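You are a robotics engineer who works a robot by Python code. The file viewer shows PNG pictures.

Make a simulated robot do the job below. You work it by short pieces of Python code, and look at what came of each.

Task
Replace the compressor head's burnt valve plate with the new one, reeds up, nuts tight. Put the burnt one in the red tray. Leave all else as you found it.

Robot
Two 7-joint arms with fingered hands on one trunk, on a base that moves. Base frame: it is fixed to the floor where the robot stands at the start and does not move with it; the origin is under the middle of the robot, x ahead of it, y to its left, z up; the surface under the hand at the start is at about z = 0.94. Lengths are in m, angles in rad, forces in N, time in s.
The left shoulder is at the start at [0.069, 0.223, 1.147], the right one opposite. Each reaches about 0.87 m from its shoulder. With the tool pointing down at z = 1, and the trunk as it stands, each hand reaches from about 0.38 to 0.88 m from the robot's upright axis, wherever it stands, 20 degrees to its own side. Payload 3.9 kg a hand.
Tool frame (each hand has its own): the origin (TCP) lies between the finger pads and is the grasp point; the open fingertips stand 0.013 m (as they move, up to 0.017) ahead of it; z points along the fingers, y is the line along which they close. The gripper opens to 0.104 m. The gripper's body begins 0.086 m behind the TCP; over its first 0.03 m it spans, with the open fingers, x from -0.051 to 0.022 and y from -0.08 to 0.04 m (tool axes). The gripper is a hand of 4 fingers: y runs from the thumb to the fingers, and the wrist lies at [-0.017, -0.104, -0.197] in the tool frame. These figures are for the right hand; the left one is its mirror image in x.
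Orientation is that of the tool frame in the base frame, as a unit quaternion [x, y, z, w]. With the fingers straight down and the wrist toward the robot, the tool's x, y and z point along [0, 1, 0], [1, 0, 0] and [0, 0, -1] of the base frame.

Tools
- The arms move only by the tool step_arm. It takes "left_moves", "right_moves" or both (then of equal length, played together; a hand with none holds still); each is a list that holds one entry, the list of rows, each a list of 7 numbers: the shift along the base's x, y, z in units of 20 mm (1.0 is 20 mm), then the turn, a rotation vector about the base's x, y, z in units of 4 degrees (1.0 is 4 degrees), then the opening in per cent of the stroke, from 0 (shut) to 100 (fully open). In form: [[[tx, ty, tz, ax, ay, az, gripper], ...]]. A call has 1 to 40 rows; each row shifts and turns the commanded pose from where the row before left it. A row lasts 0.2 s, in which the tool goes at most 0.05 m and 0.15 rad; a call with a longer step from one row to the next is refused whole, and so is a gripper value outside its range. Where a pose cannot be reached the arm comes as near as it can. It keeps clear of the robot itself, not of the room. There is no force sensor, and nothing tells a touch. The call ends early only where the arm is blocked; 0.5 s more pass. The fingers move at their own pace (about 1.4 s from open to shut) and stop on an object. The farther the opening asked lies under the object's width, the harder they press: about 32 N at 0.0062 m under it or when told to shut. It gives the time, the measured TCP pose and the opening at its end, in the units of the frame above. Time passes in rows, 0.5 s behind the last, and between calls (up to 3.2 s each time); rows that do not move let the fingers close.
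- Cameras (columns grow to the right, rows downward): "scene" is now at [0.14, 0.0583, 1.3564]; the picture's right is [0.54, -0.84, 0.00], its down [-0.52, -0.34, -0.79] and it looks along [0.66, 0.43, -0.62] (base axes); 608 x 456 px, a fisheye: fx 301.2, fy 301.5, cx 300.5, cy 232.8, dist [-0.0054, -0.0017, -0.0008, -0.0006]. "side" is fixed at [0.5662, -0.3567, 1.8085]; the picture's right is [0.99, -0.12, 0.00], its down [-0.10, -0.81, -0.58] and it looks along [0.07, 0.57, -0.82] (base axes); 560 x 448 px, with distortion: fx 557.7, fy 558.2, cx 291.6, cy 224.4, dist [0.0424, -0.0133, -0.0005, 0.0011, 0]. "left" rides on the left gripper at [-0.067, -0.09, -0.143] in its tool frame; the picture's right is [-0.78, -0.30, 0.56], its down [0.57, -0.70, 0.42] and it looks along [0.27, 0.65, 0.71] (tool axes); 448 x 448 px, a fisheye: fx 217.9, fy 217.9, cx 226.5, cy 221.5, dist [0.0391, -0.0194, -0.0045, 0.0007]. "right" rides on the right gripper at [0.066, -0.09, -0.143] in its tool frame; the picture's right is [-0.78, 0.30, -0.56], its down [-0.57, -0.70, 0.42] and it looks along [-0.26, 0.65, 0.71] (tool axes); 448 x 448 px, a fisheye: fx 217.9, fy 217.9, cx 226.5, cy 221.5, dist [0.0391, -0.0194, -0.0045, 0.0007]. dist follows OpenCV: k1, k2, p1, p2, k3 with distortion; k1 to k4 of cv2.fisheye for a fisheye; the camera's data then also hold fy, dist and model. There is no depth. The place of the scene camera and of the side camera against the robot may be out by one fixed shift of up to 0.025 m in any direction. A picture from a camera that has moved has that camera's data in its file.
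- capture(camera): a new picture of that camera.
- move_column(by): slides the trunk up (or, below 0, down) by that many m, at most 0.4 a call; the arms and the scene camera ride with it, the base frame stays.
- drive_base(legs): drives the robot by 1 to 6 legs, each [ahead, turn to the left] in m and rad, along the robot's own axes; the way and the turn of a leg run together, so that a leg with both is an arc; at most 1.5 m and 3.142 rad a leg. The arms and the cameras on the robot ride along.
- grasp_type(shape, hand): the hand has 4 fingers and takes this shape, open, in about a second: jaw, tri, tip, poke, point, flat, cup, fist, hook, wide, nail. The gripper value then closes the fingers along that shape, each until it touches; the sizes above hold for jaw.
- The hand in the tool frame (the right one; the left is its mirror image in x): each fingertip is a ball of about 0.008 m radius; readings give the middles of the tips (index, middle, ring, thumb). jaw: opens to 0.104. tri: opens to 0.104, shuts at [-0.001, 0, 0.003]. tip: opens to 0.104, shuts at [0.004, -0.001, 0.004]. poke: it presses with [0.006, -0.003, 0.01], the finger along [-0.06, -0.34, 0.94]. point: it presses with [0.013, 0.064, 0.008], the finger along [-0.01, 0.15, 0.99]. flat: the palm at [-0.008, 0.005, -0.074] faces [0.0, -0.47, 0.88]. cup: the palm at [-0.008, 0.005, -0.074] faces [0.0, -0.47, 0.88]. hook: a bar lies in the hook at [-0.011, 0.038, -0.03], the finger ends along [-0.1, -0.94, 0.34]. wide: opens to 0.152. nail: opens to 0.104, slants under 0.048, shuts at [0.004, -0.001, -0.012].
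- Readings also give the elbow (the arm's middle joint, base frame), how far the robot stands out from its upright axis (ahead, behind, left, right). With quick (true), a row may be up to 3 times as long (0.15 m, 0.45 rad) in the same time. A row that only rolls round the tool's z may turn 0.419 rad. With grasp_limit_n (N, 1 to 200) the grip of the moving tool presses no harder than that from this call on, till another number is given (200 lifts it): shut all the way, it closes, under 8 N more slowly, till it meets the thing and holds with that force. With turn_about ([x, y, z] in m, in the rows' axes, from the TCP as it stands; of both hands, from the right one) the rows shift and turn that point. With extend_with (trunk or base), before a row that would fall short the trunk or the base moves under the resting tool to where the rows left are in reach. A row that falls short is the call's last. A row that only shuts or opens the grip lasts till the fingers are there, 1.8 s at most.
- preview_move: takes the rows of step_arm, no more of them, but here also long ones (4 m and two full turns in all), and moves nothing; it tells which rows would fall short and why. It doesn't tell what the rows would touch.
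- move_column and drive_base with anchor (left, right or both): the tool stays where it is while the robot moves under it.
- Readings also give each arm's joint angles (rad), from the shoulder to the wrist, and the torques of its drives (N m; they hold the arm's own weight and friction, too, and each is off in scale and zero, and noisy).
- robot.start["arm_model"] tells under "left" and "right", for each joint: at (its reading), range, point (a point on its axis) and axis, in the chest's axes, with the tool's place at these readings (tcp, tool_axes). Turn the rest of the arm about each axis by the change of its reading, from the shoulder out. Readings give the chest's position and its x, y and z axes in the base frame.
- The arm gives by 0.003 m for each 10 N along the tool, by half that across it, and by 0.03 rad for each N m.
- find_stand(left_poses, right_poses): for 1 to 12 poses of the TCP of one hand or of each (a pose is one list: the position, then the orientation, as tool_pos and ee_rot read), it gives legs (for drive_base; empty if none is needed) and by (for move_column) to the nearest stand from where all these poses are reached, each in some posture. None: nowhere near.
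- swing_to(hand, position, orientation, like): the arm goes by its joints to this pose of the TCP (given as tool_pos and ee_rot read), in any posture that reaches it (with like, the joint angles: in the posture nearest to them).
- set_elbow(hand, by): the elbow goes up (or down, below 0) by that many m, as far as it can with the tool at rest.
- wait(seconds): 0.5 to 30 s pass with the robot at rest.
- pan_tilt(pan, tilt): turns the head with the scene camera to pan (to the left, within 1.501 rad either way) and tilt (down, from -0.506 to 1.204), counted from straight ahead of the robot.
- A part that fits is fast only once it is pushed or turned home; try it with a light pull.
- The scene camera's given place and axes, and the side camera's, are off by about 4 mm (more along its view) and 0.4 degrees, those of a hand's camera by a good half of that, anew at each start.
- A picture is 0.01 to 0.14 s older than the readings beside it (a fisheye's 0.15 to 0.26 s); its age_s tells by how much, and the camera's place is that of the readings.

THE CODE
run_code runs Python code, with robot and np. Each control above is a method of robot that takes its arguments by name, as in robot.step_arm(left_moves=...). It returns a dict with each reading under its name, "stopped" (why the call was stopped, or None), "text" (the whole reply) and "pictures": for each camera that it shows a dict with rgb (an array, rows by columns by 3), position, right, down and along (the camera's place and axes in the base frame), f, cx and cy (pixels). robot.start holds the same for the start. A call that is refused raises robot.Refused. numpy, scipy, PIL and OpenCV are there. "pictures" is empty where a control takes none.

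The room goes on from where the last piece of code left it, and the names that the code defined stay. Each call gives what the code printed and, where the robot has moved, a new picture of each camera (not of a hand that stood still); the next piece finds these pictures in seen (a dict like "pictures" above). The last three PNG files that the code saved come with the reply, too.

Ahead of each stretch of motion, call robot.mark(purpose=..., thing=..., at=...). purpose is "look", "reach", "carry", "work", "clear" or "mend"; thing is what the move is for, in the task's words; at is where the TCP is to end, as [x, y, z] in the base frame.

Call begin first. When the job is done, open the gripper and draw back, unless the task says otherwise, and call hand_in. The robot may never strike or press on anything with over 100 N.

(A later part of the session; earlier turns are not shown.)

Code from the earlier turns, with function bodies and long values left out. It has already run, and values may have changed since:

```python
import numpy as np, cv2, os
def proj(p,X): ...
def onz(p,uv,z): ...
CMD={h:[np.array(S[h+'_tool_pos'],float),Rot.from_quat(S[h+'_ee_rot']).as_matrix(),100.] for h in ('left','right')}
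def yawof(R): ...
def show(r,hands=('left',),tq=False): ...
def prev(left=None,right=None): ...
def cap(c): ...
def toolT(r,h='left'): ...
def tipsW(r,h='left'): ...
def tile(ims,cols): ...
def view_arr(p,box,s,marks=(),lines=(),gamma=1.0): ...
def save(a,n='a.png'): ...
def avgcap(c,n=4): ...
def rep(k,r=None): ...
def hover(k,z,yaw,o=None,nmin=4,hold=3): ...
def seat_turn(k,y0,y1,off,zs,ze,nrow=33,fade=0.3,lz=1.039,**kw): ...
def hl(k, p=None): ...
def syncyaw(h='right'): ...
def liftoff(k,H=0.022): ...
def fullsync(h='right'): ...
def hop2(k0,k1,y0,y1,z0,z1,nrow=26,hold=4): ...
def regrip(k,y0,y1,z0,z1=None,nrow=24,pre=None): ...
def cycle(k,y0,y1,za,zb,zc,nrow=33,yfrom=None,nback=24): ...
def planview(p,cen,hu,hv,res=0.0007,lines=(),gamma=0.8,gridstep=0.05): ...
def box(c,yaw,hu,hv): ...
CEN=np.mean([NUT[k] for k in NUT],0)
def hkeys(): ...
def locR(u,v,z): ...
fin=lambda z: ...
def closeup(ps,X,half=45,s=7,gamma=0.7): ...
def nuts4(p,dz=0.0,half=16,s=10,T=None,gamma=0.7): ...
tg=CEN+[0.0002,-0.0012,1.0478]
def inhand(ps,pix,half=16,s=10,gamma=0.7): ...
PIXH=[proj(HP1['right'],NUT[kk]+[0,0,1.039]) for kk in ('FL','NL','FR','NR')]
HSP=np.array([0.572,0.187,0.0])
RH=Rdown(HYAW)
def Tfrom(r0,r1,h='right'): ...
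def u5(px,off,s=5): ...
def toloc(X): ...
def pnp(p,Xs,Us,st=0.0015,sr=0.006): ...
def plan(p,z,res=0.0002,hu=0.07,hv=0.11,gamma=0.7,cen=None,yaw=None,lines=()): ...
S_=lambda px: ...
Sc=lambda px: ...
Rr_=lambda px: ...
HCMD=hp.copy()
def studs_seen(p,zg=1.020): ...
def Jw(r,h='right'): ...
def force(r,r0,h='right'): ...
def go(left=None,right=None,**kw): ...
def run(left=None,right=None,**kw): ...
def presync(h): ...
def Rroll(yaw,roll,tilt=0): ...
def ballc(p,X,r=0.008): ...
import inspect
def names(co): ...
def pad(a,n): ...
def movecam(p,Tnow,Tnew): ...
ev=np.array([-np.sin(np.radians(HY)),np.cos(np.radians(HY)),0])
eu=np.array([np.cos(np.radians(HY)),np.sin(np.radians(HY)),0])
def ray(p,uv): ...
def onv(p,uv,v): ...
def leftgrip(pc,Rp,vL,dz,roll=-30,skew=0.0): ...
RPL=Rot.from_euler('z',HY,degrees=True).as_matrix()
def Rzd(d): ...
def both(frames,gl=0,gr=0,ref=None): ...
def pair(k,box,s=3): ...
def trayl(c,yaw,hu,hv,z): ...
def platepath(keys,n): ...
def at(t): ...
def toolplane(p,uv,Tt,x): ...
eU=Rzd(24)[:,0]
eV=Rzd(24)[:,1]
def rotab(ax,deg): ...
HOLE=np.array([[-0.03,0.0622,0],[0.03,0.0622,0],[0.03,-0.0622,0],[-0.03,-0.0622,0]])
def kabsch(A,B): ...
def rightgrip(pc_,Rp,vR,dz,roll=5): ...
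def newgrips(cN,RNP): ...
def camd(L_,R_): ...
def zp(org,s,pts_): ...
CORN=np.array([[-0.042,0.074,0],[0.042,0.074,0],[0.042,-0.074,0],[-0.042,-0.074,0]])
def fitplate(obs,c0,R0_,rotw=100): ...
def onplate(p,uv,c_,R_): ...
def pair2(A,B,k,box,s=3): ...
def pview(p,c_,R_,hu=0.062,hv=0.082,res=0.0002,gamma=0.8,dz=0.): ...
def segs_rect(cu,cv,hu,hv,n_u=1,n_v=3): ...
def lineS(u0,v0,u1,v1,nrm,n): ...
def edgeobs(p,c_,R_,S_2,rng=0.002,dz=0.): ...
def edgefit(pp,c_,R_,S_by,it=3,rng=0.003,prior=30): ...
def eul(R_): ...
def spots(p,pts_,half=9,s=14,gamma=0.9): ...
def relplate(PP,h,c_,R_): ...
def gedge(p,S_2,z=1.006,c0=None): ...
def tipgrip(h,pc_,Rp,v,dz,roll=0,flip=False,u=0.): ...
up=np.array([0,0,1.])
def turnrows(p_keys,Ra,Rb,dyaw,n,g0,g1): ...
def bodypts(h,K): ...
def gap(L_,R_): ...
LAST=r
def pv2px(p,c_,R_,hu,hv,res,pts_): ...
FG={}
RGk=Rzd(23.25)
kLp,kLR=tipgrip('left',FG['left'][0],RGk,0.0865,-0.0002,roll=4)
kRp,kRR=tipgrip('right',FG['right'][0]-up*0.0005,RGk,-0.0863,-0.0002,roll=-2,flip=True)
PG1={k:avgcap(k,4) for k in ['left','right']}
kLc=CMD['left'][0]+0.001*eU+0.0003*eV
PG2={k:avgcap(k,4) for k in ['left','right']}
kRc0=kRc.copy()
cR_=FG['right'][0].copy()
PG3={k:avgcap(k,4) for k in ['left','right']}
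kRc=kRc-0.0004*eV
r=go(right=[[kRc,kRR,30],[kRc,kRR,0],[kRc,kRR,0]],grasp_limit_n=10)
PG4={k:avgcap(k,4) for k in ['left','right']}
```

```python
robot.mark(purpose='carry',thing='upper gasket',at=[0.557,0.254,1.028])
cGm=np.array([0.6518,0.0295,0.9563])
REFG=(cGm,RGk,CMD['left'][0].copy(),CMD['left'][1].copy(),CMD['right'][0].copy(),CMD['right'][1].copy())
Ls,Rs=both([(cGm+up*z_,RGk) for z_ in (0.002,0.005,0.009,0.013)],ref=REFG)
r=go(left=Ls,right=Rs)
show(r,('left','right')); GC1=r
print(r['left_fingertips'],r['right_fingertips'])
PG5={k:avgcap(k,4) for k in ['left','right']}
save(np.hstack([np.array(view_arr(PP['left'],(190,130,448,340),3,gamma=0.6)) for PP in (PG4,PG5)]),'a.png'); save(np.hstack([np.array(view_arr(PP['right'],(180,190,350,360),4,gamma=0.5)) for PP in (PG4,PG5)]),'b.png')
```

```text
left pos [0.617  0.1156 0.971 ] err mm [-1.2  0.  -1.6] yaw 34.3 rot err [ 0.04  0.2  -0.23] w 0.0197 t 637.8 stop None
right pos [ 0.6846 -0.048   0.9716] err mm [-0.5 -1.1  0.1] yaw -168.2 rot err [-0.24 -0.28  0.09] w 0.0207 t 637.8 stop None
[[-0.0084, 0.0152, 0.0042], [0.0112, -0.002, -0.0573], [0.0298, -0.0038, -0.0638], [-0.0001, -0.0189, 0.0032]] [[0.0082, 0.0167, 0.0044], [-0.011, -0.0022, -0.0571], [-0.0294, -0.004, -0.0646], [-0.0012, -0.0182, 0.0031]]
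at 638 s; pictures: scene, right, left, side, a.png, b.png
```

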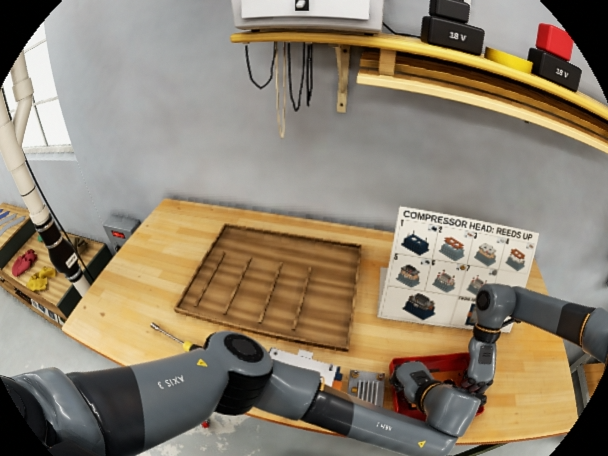

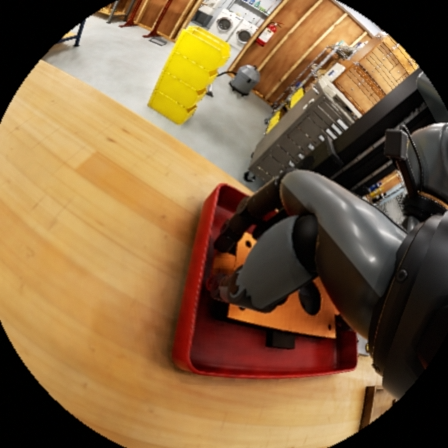

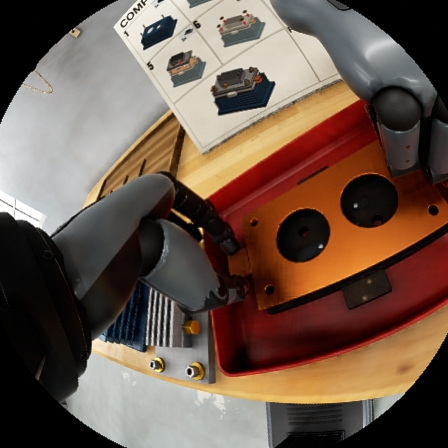

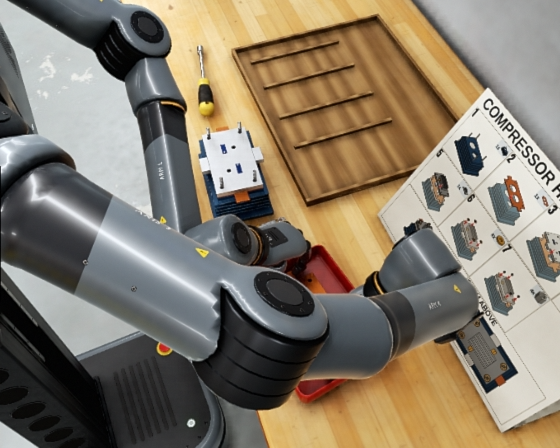

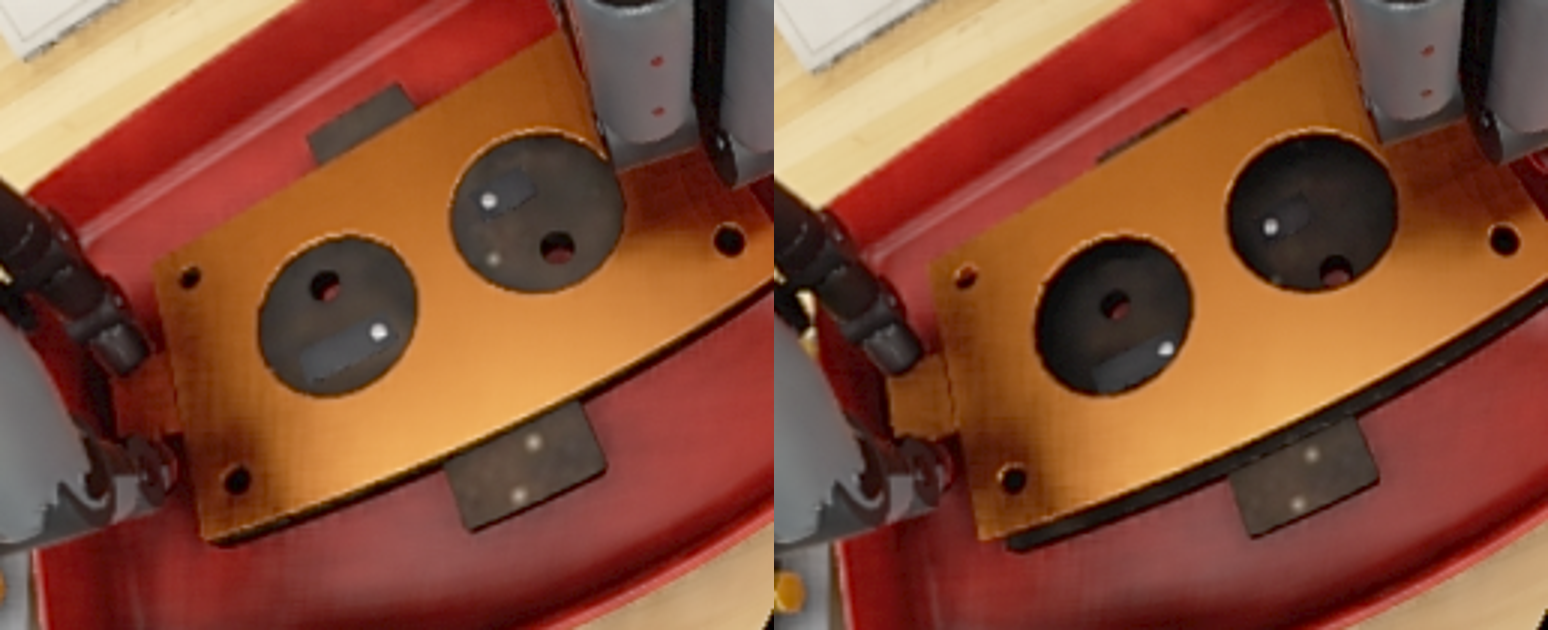

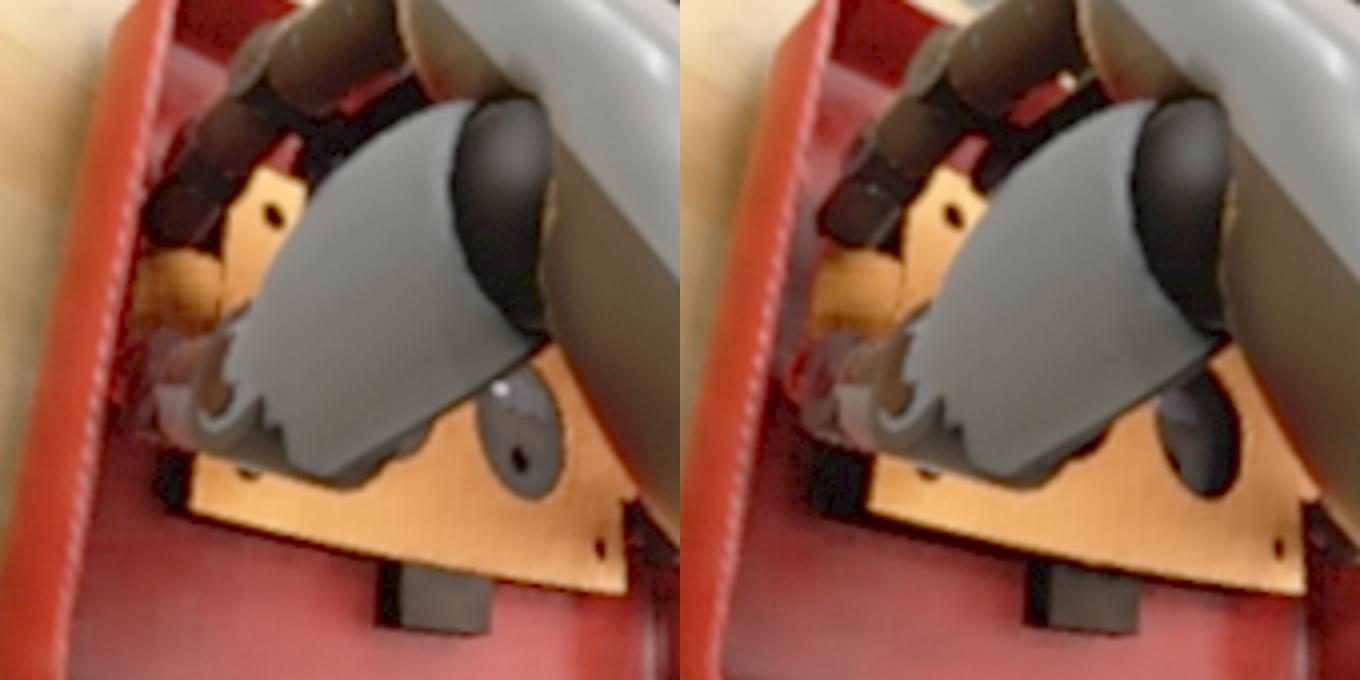

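```python
pcGI=np.r_[CEN[:2],1.0615]+0.019*eu+0.001*ev
fr=platepath([(cGm+up*0.013,23.25),(cGm+up*0.055+0.003*eV,23.25),(np.array([0.632,0.10,1.062]),20.),(np.array([0.595,0.23,1.07]),14.),(pcGI,9.)],26)
Ls,Rs=both(fr,ref=REFG)
print(max(np.linalg.norm(Ls[i+1][0]-Ls[i][0]) for i in range(len(Ls)-1)))
print(np.round([f_[0] for f_ in fr[:10]],3).tolist())
pv_=prev(left=Ls,right=Rs); print(pv_)
assert pv_.startswith('every row')
r=go(left=Ls,right=Rs)
show(r,('left','right')); GC2=r
print(r['left_fingertips'],r['right_fingertips'])
PGI={k:avgcap(k,6) for k in ['left','right','side']}
save(view_arr(PGI['left'],(190,130,448,380),4,gamma=0.7),'a.png'); save(np.hstack([np.array(view_arr(PP['right'],(180,190,350,360),4,gamma=0.6)) for PP in (PG5,PGI)]),'b.png')
```

```text
0.022749008749934574
[[0.652, 0.03, 0.971], [0.652, 0.03, 0.976], [0.652, 0.03, 0.984], [0.651, 0.031, 0.995], [0.651, 0.032, 1.008], [0.65, 0.036, 1.021], [0.646, 0.048, 1.035], [0.641, 0.065, 1.048], [0.636, 0.085, 1.058], [0.631, 0.103, 1.062]]
every row is in reach
left fingertips at the last pose, as now bent (base frame): [[0.567, 0.432, 1.06], [0.543, 0.44, 1.122], [0.535, 0.456, 1.13], [0.532, 0.428, 1.06]]
right fingertips at the last pose, as now bent (base frame): [[0.559, 0.253, 1.061], [0.579, 0.274, 1.12], [0.582, 0.293, 1.128], [0.593, 0.261, 1.061]]
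left pos [0.5501 0.4345 1.0634] err mm [-0.8 -0.7 -1.4] yaw 20.1 rot err [ 0.05  0.21 -0.19] w 0.0205 t 643.4 stop None
right pos [0.5753 0.2603 1.0642] err mm [-0.6 -0.9  0.5] yaw 178.0 rot err [-0.22 -0.2   0.45] w 0.0195 t 643.4 stop None
[[-0.0084, 0.0152, 0.0042], [0.0112, -0.002, -0.0573], [0.0298, -0.0038, -0.0638], [0.0, -0.0188, 0.0022]] [[0.0082, 0.0167, 0.0044], [-0.011, -0.0022, -0.0571], [-0.0294, -0.004, -0.0646], [0.0, -0.0176, 0.0026]]
at 643 s; pictures: scene, right, left, side, a.png, b.png
```

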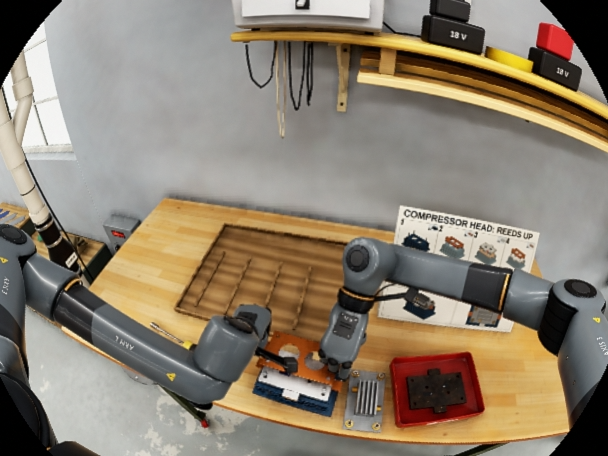

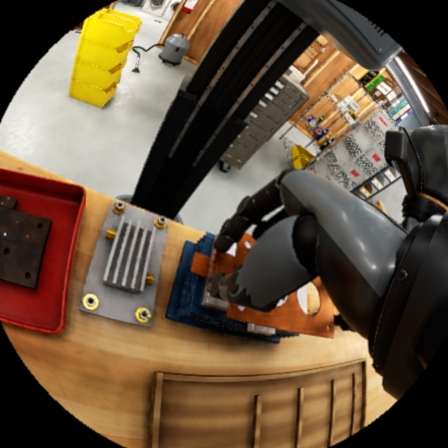

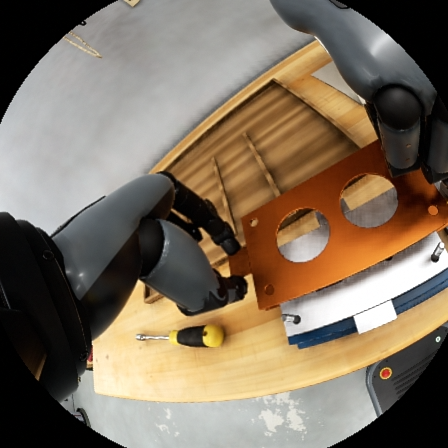

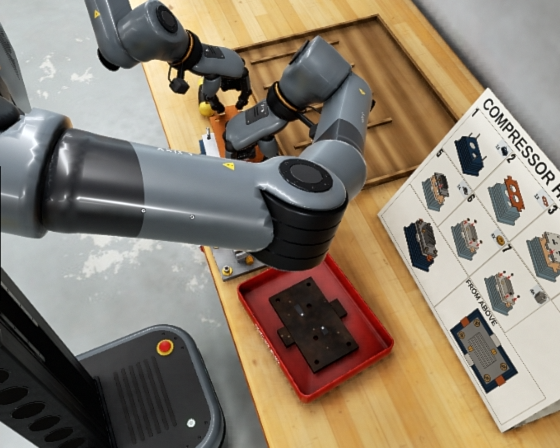

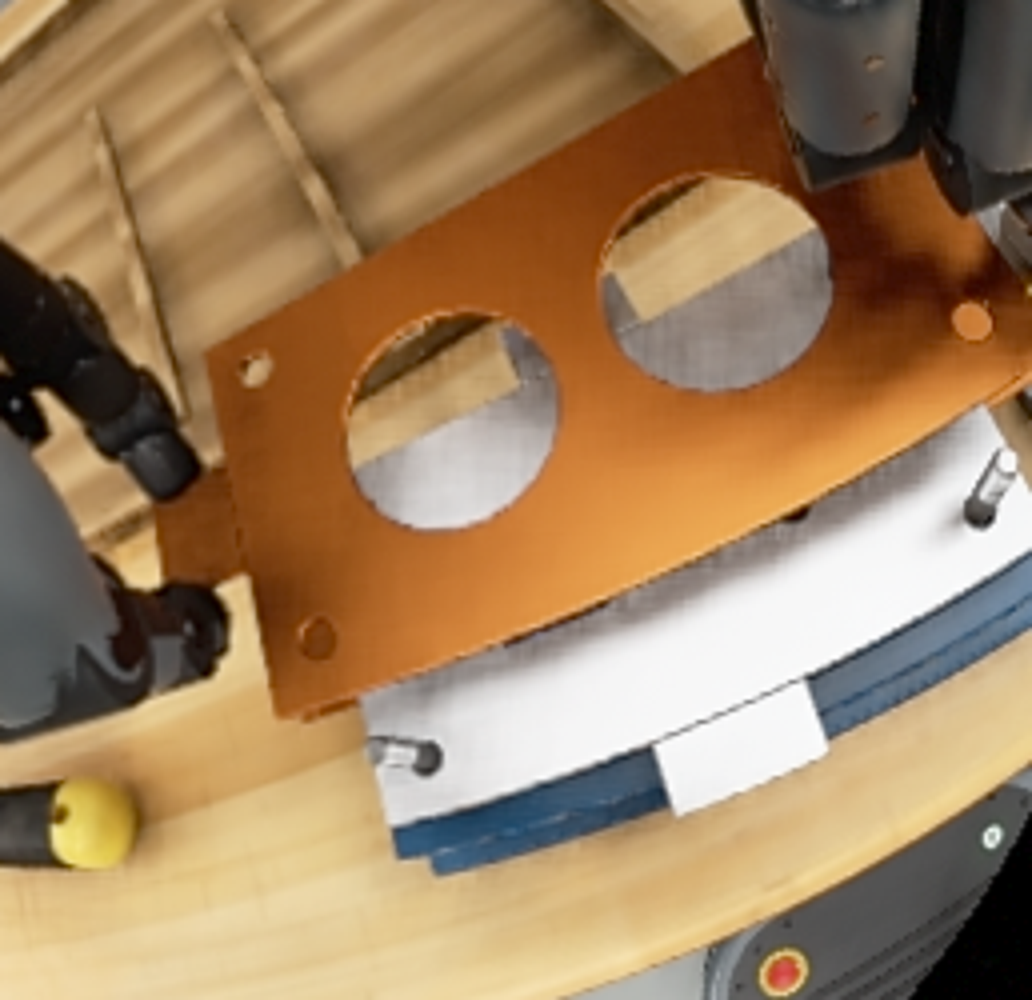

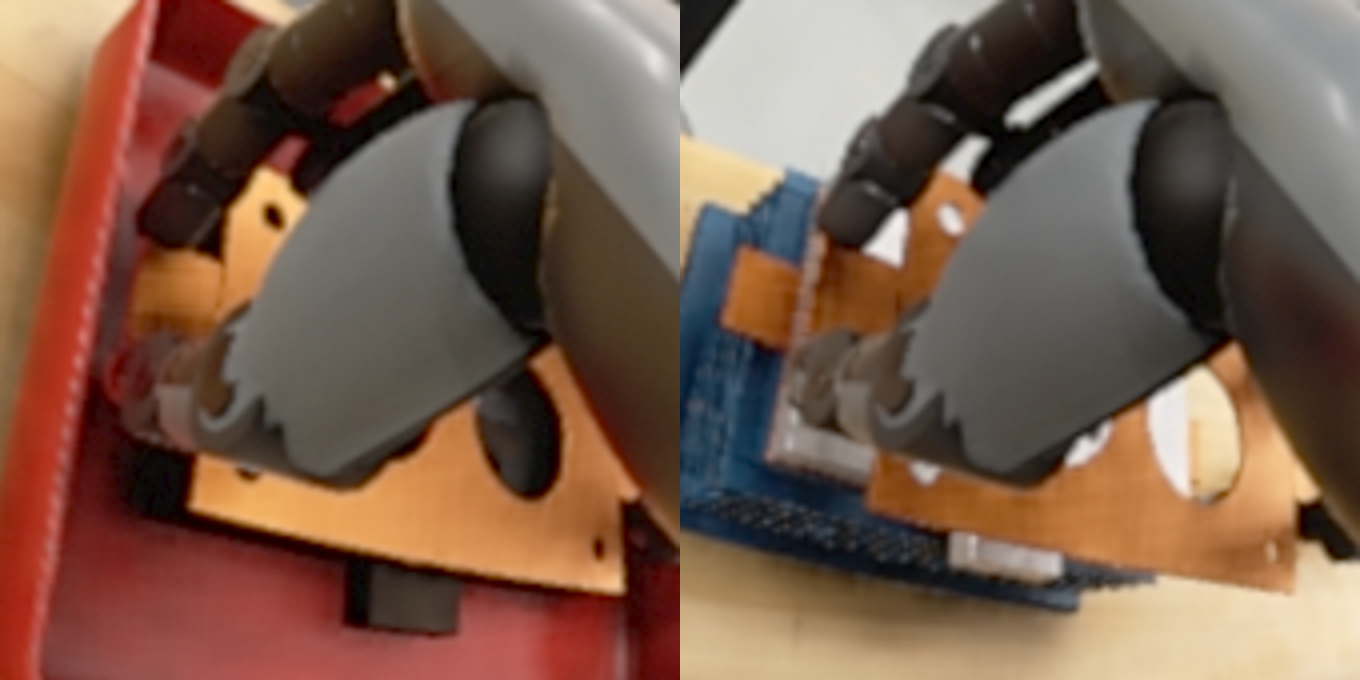

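```python
pG_=zp((190,130),4,[(317,638),(256,369),(972,321),(205,352),(277,718),(378,749),(1006,460),(427,757),(981,510)])
ims=spots(PGI['left'],pG_,gamma=1.0)
save(tile(ims,3),'a.png')
```

```text
at 643 s; pictures: a.png
```

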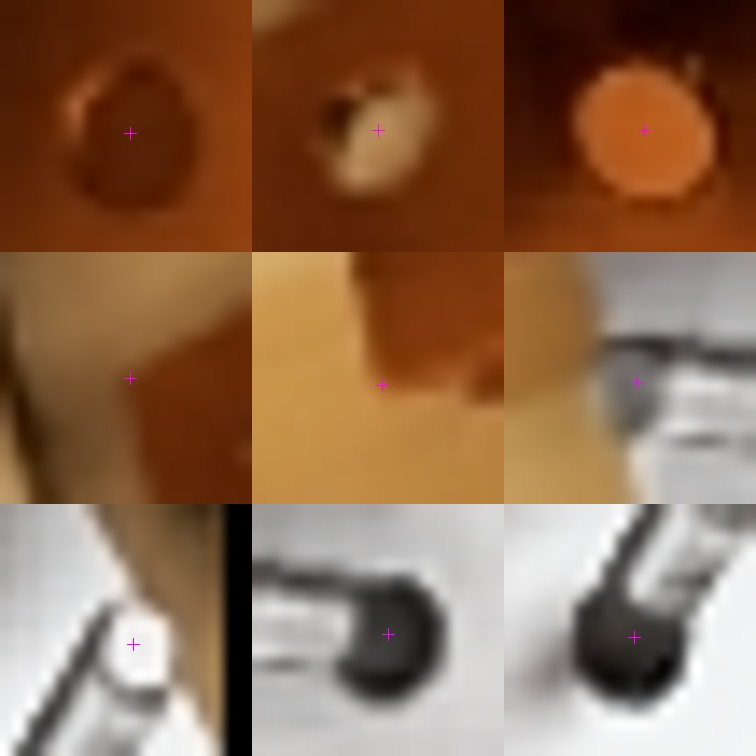

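```python
aG=pG_+np.array([(0,1),(0,0),(1,-2),(-4,-1),(-6,8),(-6,6),(4,4),(-4,4),(-5,7)])/14
CIRC=[]
for cv_ in (0.027,-0.027):
    for a_ in np.radians(np.arange(0,360,20)):
        nr=np.array([np.cos(a_),np.sin(a_)]); t_=np.array([-nr[1],nr[0]]); m=np.array([0,cv_])+0.0205*nr
        CIRC.append((tuple(m-0.0015*t_),tuple(m+0.0015*t_),tuple(nr)))
obG=(PGI['left'],np.vstack([HOLE[[0,1,3]],CORN[[1,0]]]),aG[:5])
c_,R_,e_=fitplate([obG],pcGI,RPL,rotw=60); print(np.round(c_,4),eul(R_),e_)
SG={'left':CIRC+lineS(0.042,-0.05,0.042,0.07,(1,0),10)+lineS(-0.042,-0.06,-0.042,0.055,(-1,0),10)+lineS(0.016,0.074,0.04,0.074,(0,1),3)+lineS(-0.04,0.074,-0.016,0.074,(0,1),3)}
c2,R2_,m1,m2=edgefit({'left':PGI['left']},c_,R_,SG,it=3,rng=0.002,prior=10); print(np.round(c2,4),eul(R2_),m1,m2)
S_3=np.array([onz(PGI['left'],u_,1.0445) for u_ in aG[5:7]]); B_3=np.array([onz(PGI['left'],u_,1.0183) for u_ in aG[7:9]])
print('tips',np.round(S_3,4),np.linalg.norm(S_3[0]-S_3[1]),'bases',np.round(B_3,4),np.linalg.norm(B_3[0]-B_3[1]))
for cc,RR in [(c_,R_),(c2,R2_)]:
    Hn=cc+HOLE[[0,3]]@RR.T
    print('hole-stud',np.round((Hn-S_3)@RPL*1000,1).tolist(),' hole-base',np.round((Hn-B_3)@RPL*1000,1).tolist())
    print('  balls',np.round((tipsW(GC2,'left')-cc)@RR*1000,1)[[0,3]].tolist())
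GFIT=(c_,R_,c2,R2_)
```

```text
[0.5625 0.3442 1.0612] [ 8.44 -0.29 -0.18] [ 0.24 -0.05  0.08  0.32  0.05 -0.01 -0.19 -0.12 -0.19 -0.12]
[0.5623 0.3442 1.0611] [ 8.43 -0.37 -0.77] 0.17185903395817645 1.1439912798998273
tips [[0.5038 0.3989 1.0445]
 [0.5229 0.2761 1.0445]] 0.1243196410744843 bases [[0.5035 0.399  1.0183]
 [0.5218 0.2763 1.0183]] 0.12400581468285268
hole-stud [[19.9, -0.7, 16.3], [19.1, -0.8, 16.9]]  hole-base [[20.3, -0.8, 42.5], [20.2, -1.2, 43.1]]
  balls [[17.7, 86.3, -1.6], [-17.3, 87.5, -0.1]]
hole-stud [[19.7, -0.7, 15.8], [18.9, -0.8, 16.6]]  hole-base [[20.1, -0.8, 42.0], [20.0, -1.2, 42.8]]
  balls [[17.9, 86.3, -1.6], [-17.1, 87.5, 0.2]]
at 643 s; pictures: none, as the robot has not moved
```

```python
cGi=GFIT[0].copy()
REFGI=(cGi,RPL,CMD['left'][0].copy(),CMD['left'][1].copy(),CMD['right'][0].copy(),CMD['right'][1].copy())
dG=-0.0192*eu+0.0008*ev; RGI=Rzd(9.37)
fr=[(cGi+dG*s+up*dz,RGI) for s,dz in [(0.2,0),(0.55,-0.002),(0.85,-0.005),(1.0,-0.009),(1.0,-0.012)]]
Ls,Rs=both(fr,ref=REFGI)
r=go(left=Ls,right=Rs)
show(r,('left','right')); GC3=r
for h in ['left','right']: print(h,np.round((np.array(r[h+'_tool_pos'])-GC2[h+'_tool_pos'])@RPL*1000,1))
PGJ={k:avgcap(k,6) for k in ['left','right']}
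def gstate(PP,c0):
    c2,R2_,m1,m2=edgefit({'left':PP['left']},c0,RPL,SG,it=4,rng=0.003,prior=30); return c2,R2_,m1
cj,Rj,m1=gstate(PGJ,cGi+dG-up*0.012); print(np.round(cj,4),eul(Rj),m1)
Hw=cj+HOLE@Rj.T
ims=spots(PGJ['left'],proj(PGJ['left'],Hw[[0,1,3]]),half=10,gamma=0.8)+spots(PGJ['right'],proj(PGJ['right'],Hw[[3,2,1]]+np.array([0,-0.002,0])),half=10,gamma=0.8)
save(tile(ims,3),'a.png'); save(view_arr(PGJ['left'],(190,130,448,380),4,gamma=0.7),'b.png')
```

```text
left pos [0.5315 0.4323 1.0522] err mm [ 0.2 -0.6 -0.6] yaw 20.8 rot err [ 0.17 -0.04  0.1 ] w 0.0205 t 645.0 stop None
right pos [0.5566 0.258  1.0518] err mm [-0.7 -1.1  0.1] yaw 178.0 rot err [-0.13  0.04  0.08] w 0.0206 t 645.0 stop None
left [-18.7   0.7 -11.2]
right [-18.8   0.7 -12.4]
[0.5429 0.3417 1.0498] [ 8.55 -0.07 -1.4 ] 0.20912119784666486
at 645 s; pictures: scene, right, left, side, a.png, b.png
```

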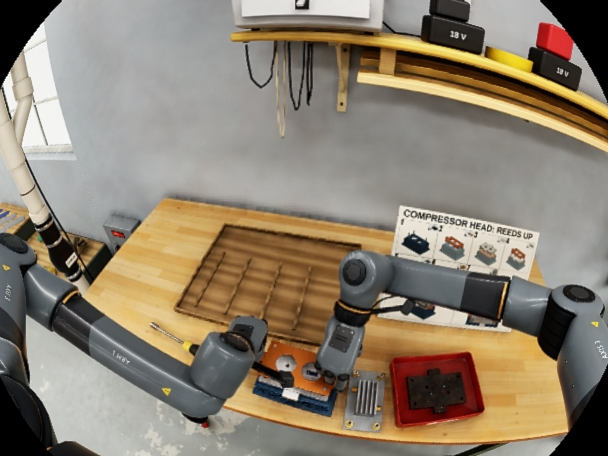

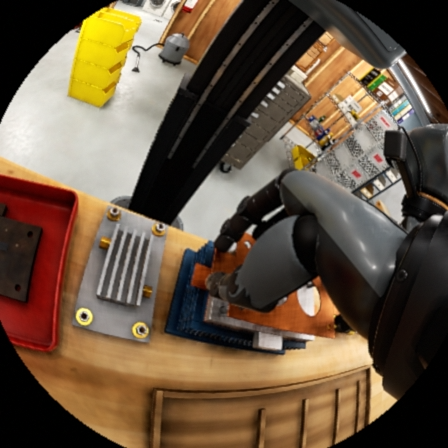

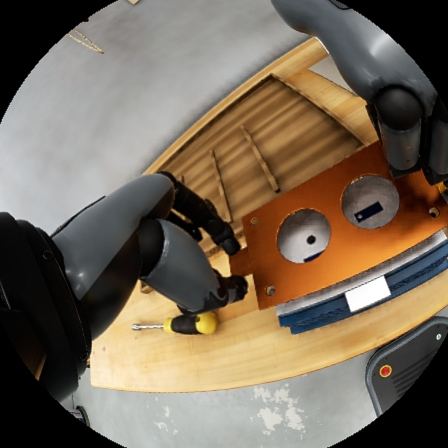

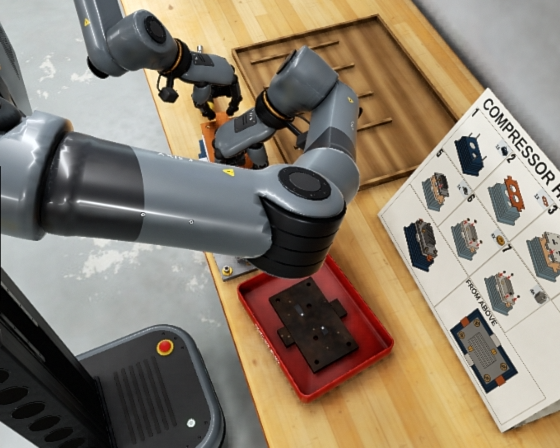

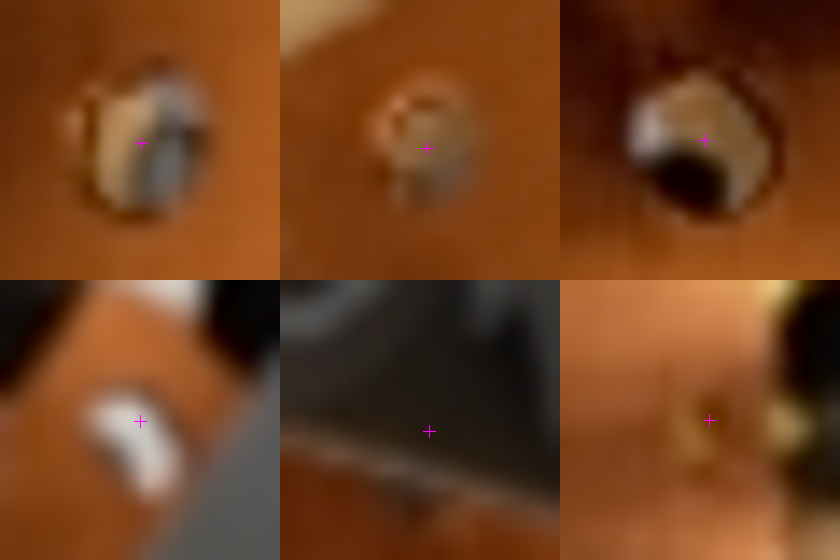

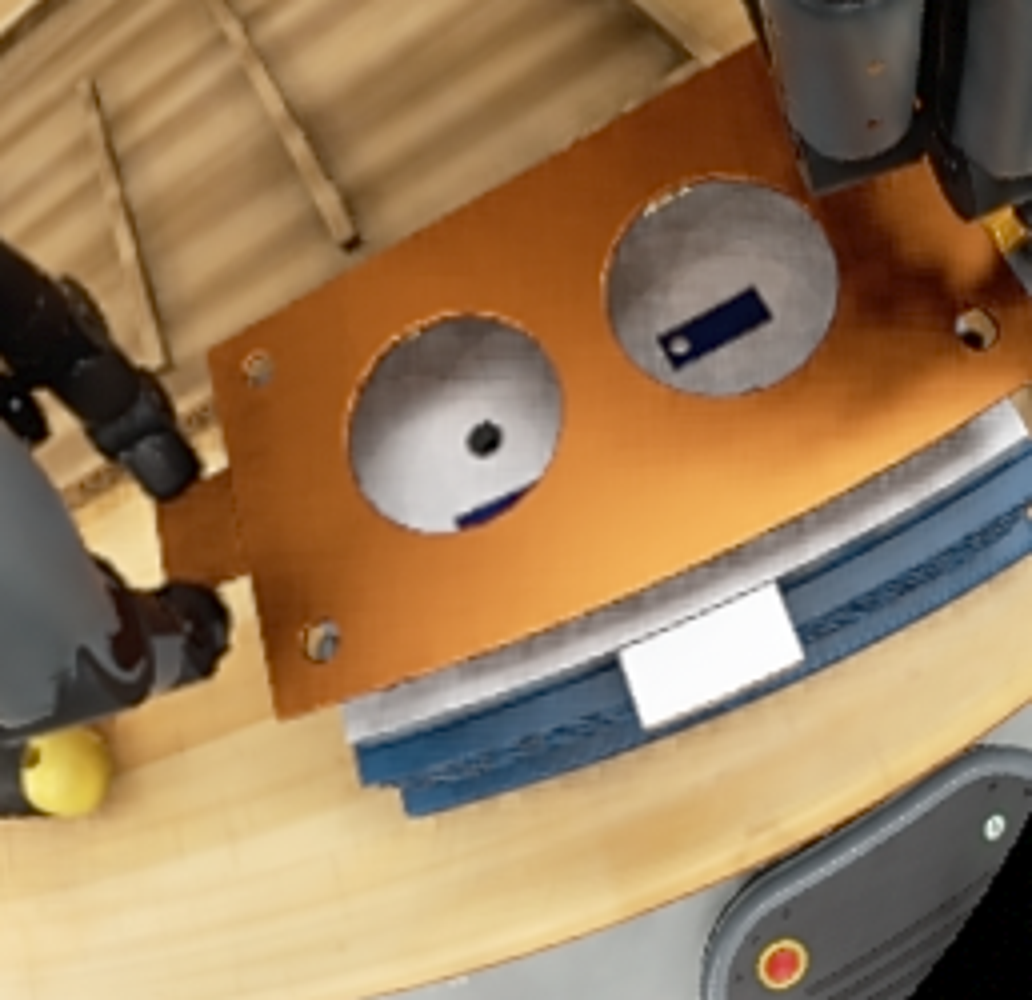

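```python
hp=proj(PGJ['left'],Hw[[0,1,3]])
st=hp+np.array([(22,20),(15,38),(-16,44)])/14
for i,k in zip([0,1,3],range(3)):
    S_=onz(PGJ['left'],st[k],1.0445); print(np.round((Hw[i]-S_)@RPL*1000,1))
```

```text
[-0.1 -1.1  4.5]
[-1.5 -2.4  6. ]
[-0.2 -0.   4.7]
at 645 s; pictures: none, as the robot has not moved
```

```python
dG2=dG+0.0006*ev+0.0002*eu
fr=[(cGi+dG2+up*dz,RGI) for dz in [-0.0135,-0.015,-0.0165,-0.018,-0.0195,-0.021]]
Ls,Rs=both(fr,ref=REFGI)
r=go(left=Ls,right=Rs)
show(r,('left','right')); GC4=r
for h in ['left','right']: print(h,np.round((np.array(r[h+'_tool_pos'])-GC2[h+'_tool_pos'])@RPL*1000,1))
PGK={k:avgcap(k,6) for k in ['left','right']}
ck,Rk,m1=gstate(PGK,cGi+dG2-up*0.0205); print(np.round(ck,4),eul(Rk),m1)
Hw=ck+HOLE@Rk.T
ims=spots(PGK['left'],proj(PGK['left'],Hw[[0,1,3]]),half=10,gamma=0.8)+spots(PGK['right'],proj(PGK['right'],Hw[[3,2,1]]+np.array([0,-0.002,0])),half=10,gamma=0.8)
save(tile(ims,3),'a.png'); save(view_arr(PGK['left'],(190,130,448,380),4,gamma=0.7),'b.png')
```

```text
left pos [0.5304 0.4326 1.043 ] err mm [-1.  -0.9 -0.8] yaw 20.8 rot err [ 0.17 -0.04  0.1 ] w 0.0205 t 646.6 stop None
right pos [0.5574 0.2589 1.0427] err mm [-0.  -0.8 -0. ] yaw 178.0 rot err [-0.13  0.04  0.16] w 0.0204 t 646.6 stop None
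left [-19.8   1.2 -20.4]
right [-17.9   1.4 -21.5]
[0.5426 0.3417 1.0412] [ 8.78 -0.45 -1.02] 0.24953659815153437
at 647 s; pictures: scene, right, left, side, a.png, b.png
```

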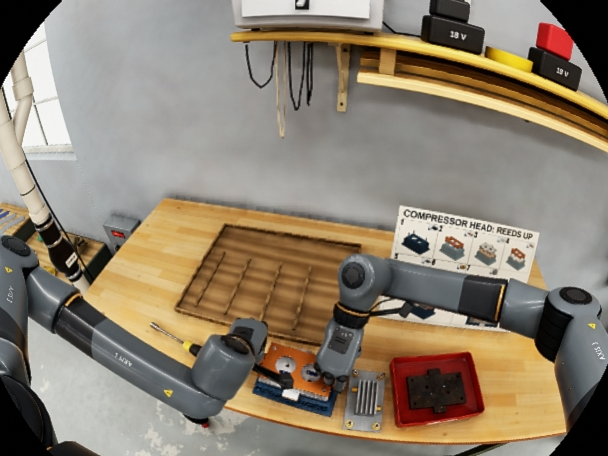

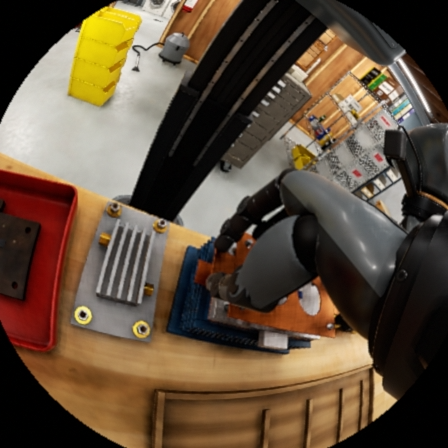

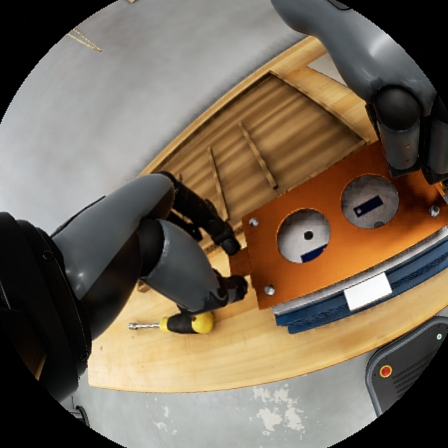

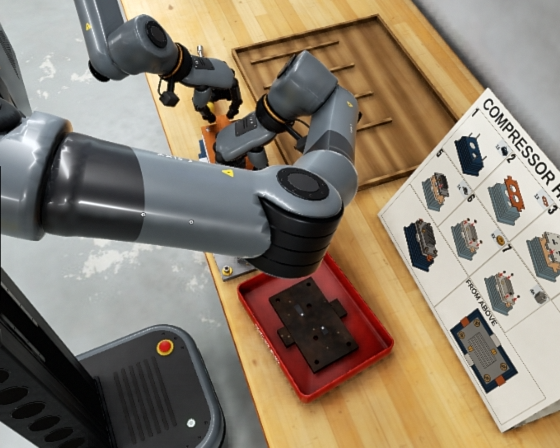

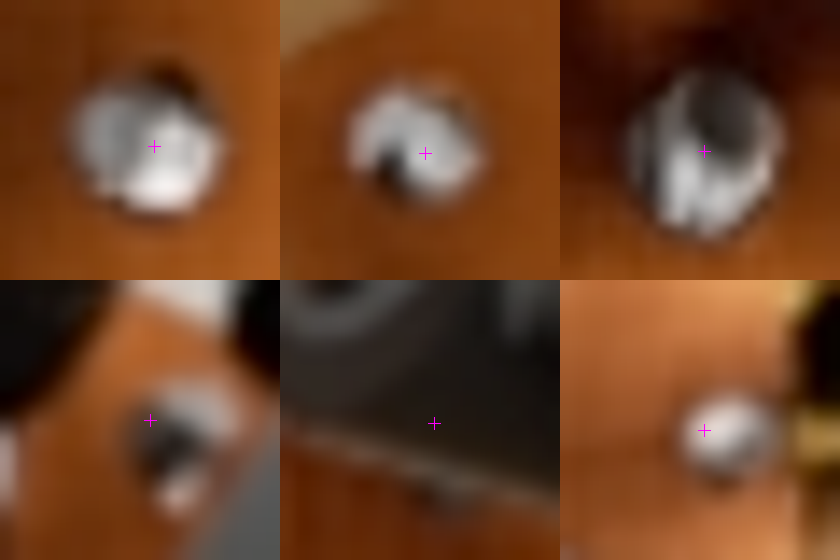

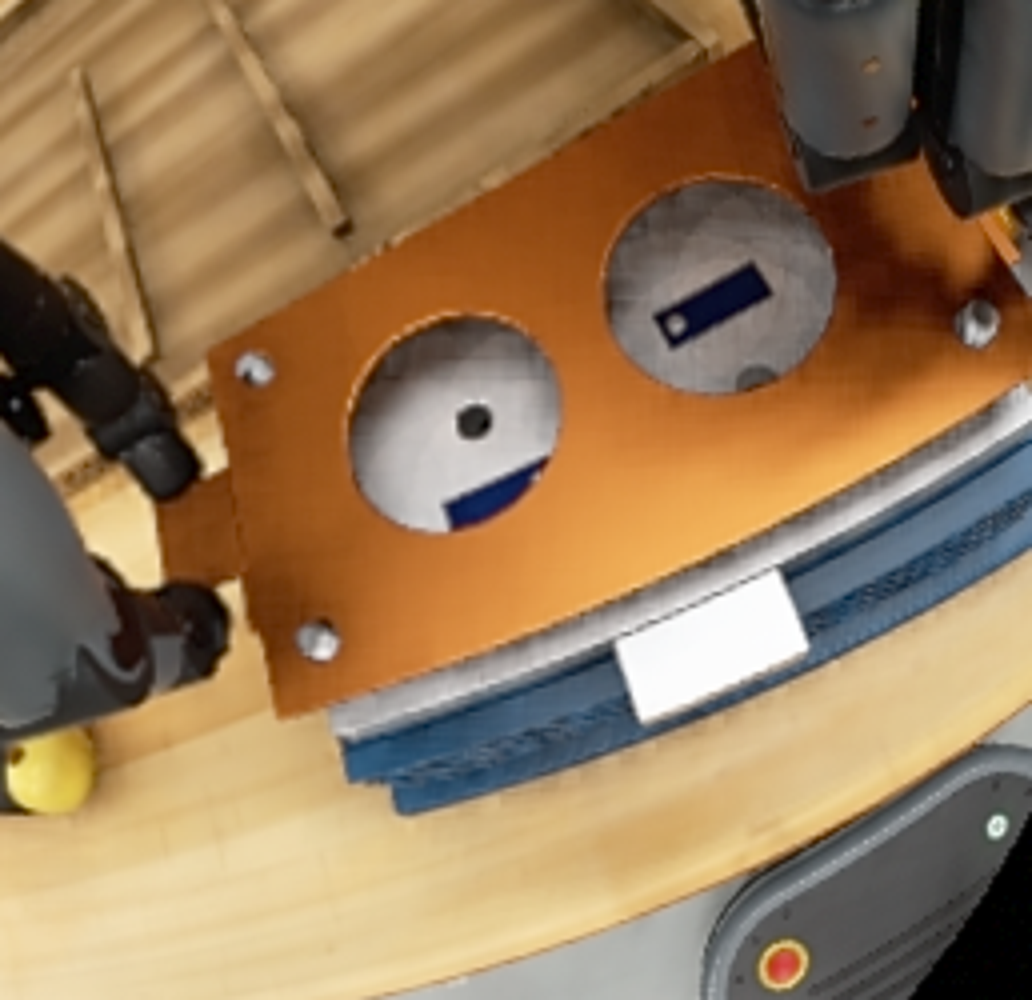

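```python
fr=[(cGi+dG2+up*dz,RGI) for dz in [-0.024,-0.028,-0.032,-0.0355,-0.0375]]
Ls,Rs=both(fr,ref=REFGI)
r=go(left=Ls,right=Rs)
show(r,('left','right')); GC5=r
PGL={k:avgcap(k,4) for k in ['left','right']}
cl,Rl_,m1=gstate(PGL,cGi+dG2-up*0.037); print(np.round(cl,4),eul(Rl_),m1)
save(view_arr(PGL['left'],(190,130,448,380),4,gamma=0.7),'b.png')
```

```text
left pos [0.5284 0.4298 1.0338] err mm [-3.  -3.7  6.5] yaw 20.6 rot err [-0.22 -0.18 -0.16] w 0.0 t 648.1 stop None
right pos [0.5554 0.2577 1.0321] err mm [-2.  -2.   5.9] yaw 178.0 rot err [ 0.03 -0.13  0.16] w 0.0001 t 648.1 stop None
[0.542  0.3418 1.0196] [ 8.26 -0.17 -1.8 ] 0.1965917516588457
at 649 s; pictures: scene, right, left, side, b.png
```

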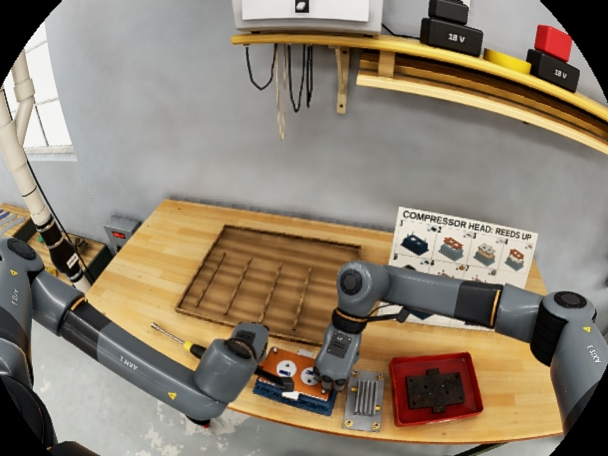

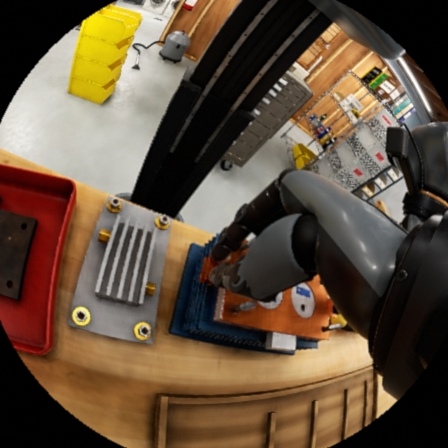

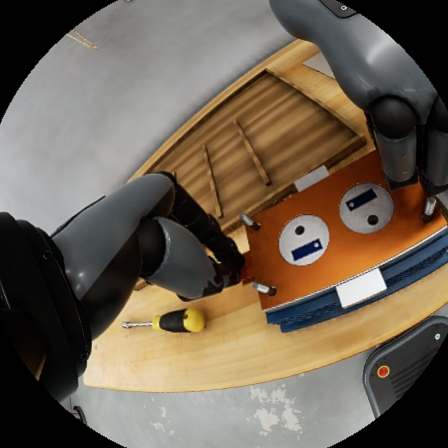

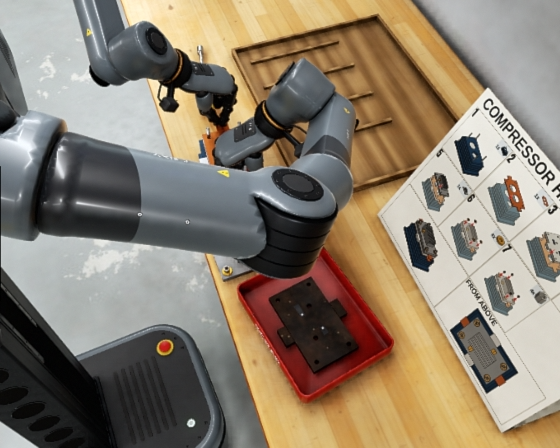

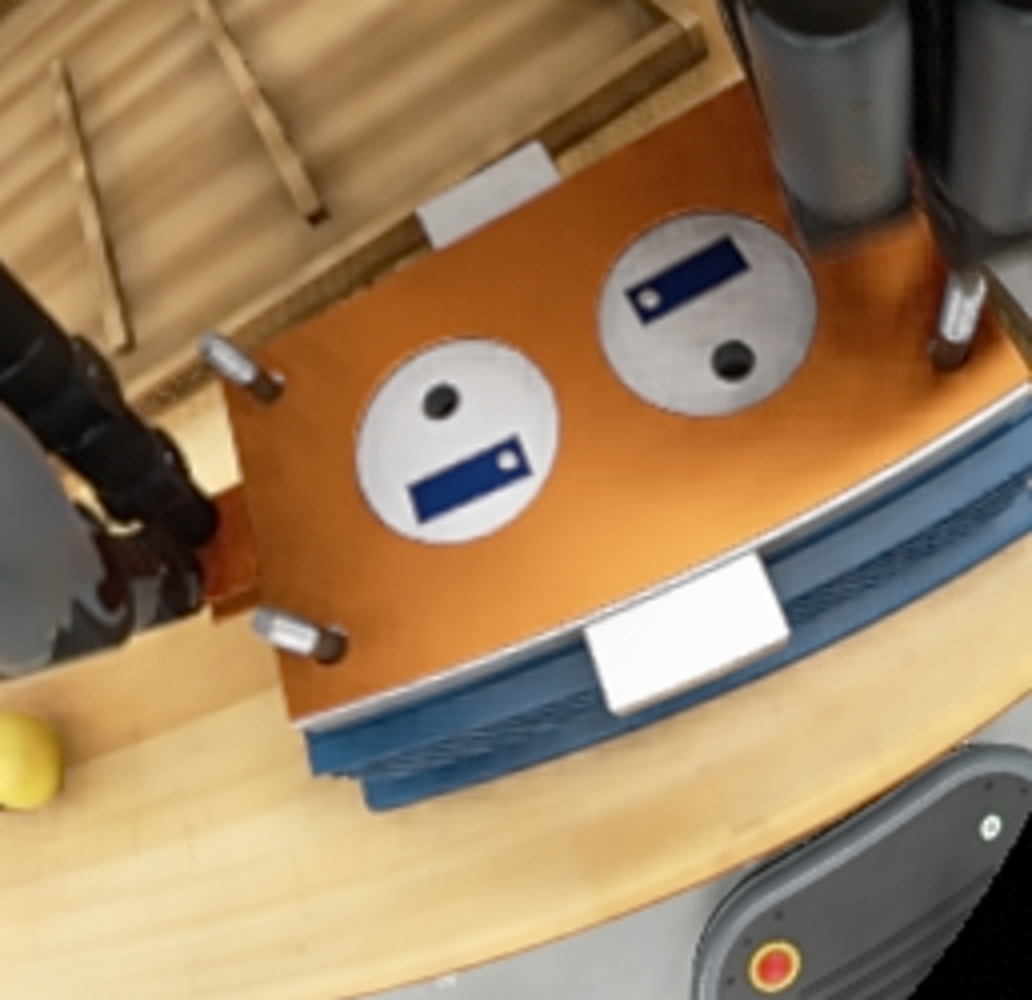

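```python
pl0,Rl0,_=CMD['left']; pr0,Rr0,_=CMD['right']
robot.mark(purpose='clear',thing='upper gasket',at=[float(x_) for x_ in pr0+up*0.06])
Ls=[[pl0+up*z_+ev*v_,Rl0,g] for z_,v_,g in ((0.008,0,0),(0.02,0.002,10),(0.04,0.012,25),(0.055,0.03,40))]
Rs=[[pr0+up*z_-ev*v_,Rr0,g] for z_,v_,g in ((0.008,0,0),(0.02,0.002,10),(0.04,0.008,25),(0.058,0.02,40))]
r=go(left=Ls,right=Rs)
show(r,('left','right'))
PGM={k:avgcap(k,4) for k in ['left','right']}
cm,Rm_,m1=gstate(PGM,locR(0,0,1.0196)); print(np.round(cm,4),eul(Rm_),m1)
save(pview(PGM['left'],locR(0,0,1.0196),RPL,hu=0.07,hv=0.115,res=0.00025,gamma=0.8),'a.png')
print(HSP,HCMD,tg,np.round(RH,3))
for nm in ['H1','H2','H3','H4','H5','H6']:
    if nm in globals(): print(nm,globals()[nm]['clock'],globals()[nm]['right_tool_pos'],globals()[nm]['right_width'],round(yawof(toolT(globals()[nm],'right')[1]),2),globals()[nm]['right_joint angles'])
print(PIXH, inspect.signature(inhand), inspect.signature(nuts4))
for nm in ['HP1','HP2','HP3','HP4','HP5','HP6']: print(nm,list(globals()[nm].keys()))
```

```text
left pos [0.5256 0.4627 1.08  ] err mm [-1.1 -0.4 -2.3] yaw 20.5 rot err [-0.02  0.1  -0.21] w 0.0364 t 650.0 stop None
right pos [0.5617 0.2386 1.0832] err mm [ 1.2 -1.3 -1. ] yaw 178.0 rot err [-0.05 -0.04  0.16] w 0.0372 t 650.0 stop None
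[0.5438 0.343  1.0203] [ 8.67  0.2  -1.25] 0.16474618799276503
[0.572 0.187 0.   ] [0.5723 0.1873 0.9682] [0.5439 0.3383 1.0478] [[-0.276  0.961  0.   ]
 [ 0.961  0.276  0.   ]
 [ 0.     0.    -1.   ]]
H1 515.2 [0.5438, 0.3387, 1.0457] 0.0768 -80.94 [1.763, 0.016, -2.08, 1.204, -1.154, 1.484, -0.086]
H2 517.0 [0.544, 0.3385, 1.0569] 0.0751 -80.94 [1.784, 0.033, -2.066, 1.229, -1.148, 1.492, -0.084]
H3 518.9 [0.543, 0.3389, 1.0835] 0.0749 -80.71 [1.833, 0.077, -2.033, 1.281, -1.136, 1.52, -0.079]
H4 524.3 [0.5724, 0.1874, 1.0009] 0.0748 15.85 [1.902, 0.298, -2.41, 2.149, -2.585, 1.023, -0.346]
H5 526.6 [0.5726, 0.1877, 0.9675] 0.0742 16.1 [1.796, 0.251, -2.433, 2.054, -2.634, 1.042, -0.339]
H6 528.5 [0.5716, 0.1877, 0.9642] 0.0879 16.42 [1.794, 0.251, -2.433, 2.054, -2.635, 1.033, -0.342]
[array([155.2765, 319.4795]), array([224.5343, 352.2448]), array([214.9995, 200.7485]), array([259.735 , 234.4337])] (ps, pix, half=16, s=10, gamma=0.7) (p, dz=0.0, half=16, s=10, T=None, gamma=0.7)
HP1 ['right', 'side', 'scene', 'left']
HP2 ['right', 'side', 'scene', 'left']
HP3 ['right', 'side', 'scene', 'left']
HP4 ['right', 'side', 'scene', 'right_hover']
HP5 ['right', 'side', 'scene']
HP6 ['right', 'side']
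at 650 s; pictures: scene, right, left, side, a.png
```

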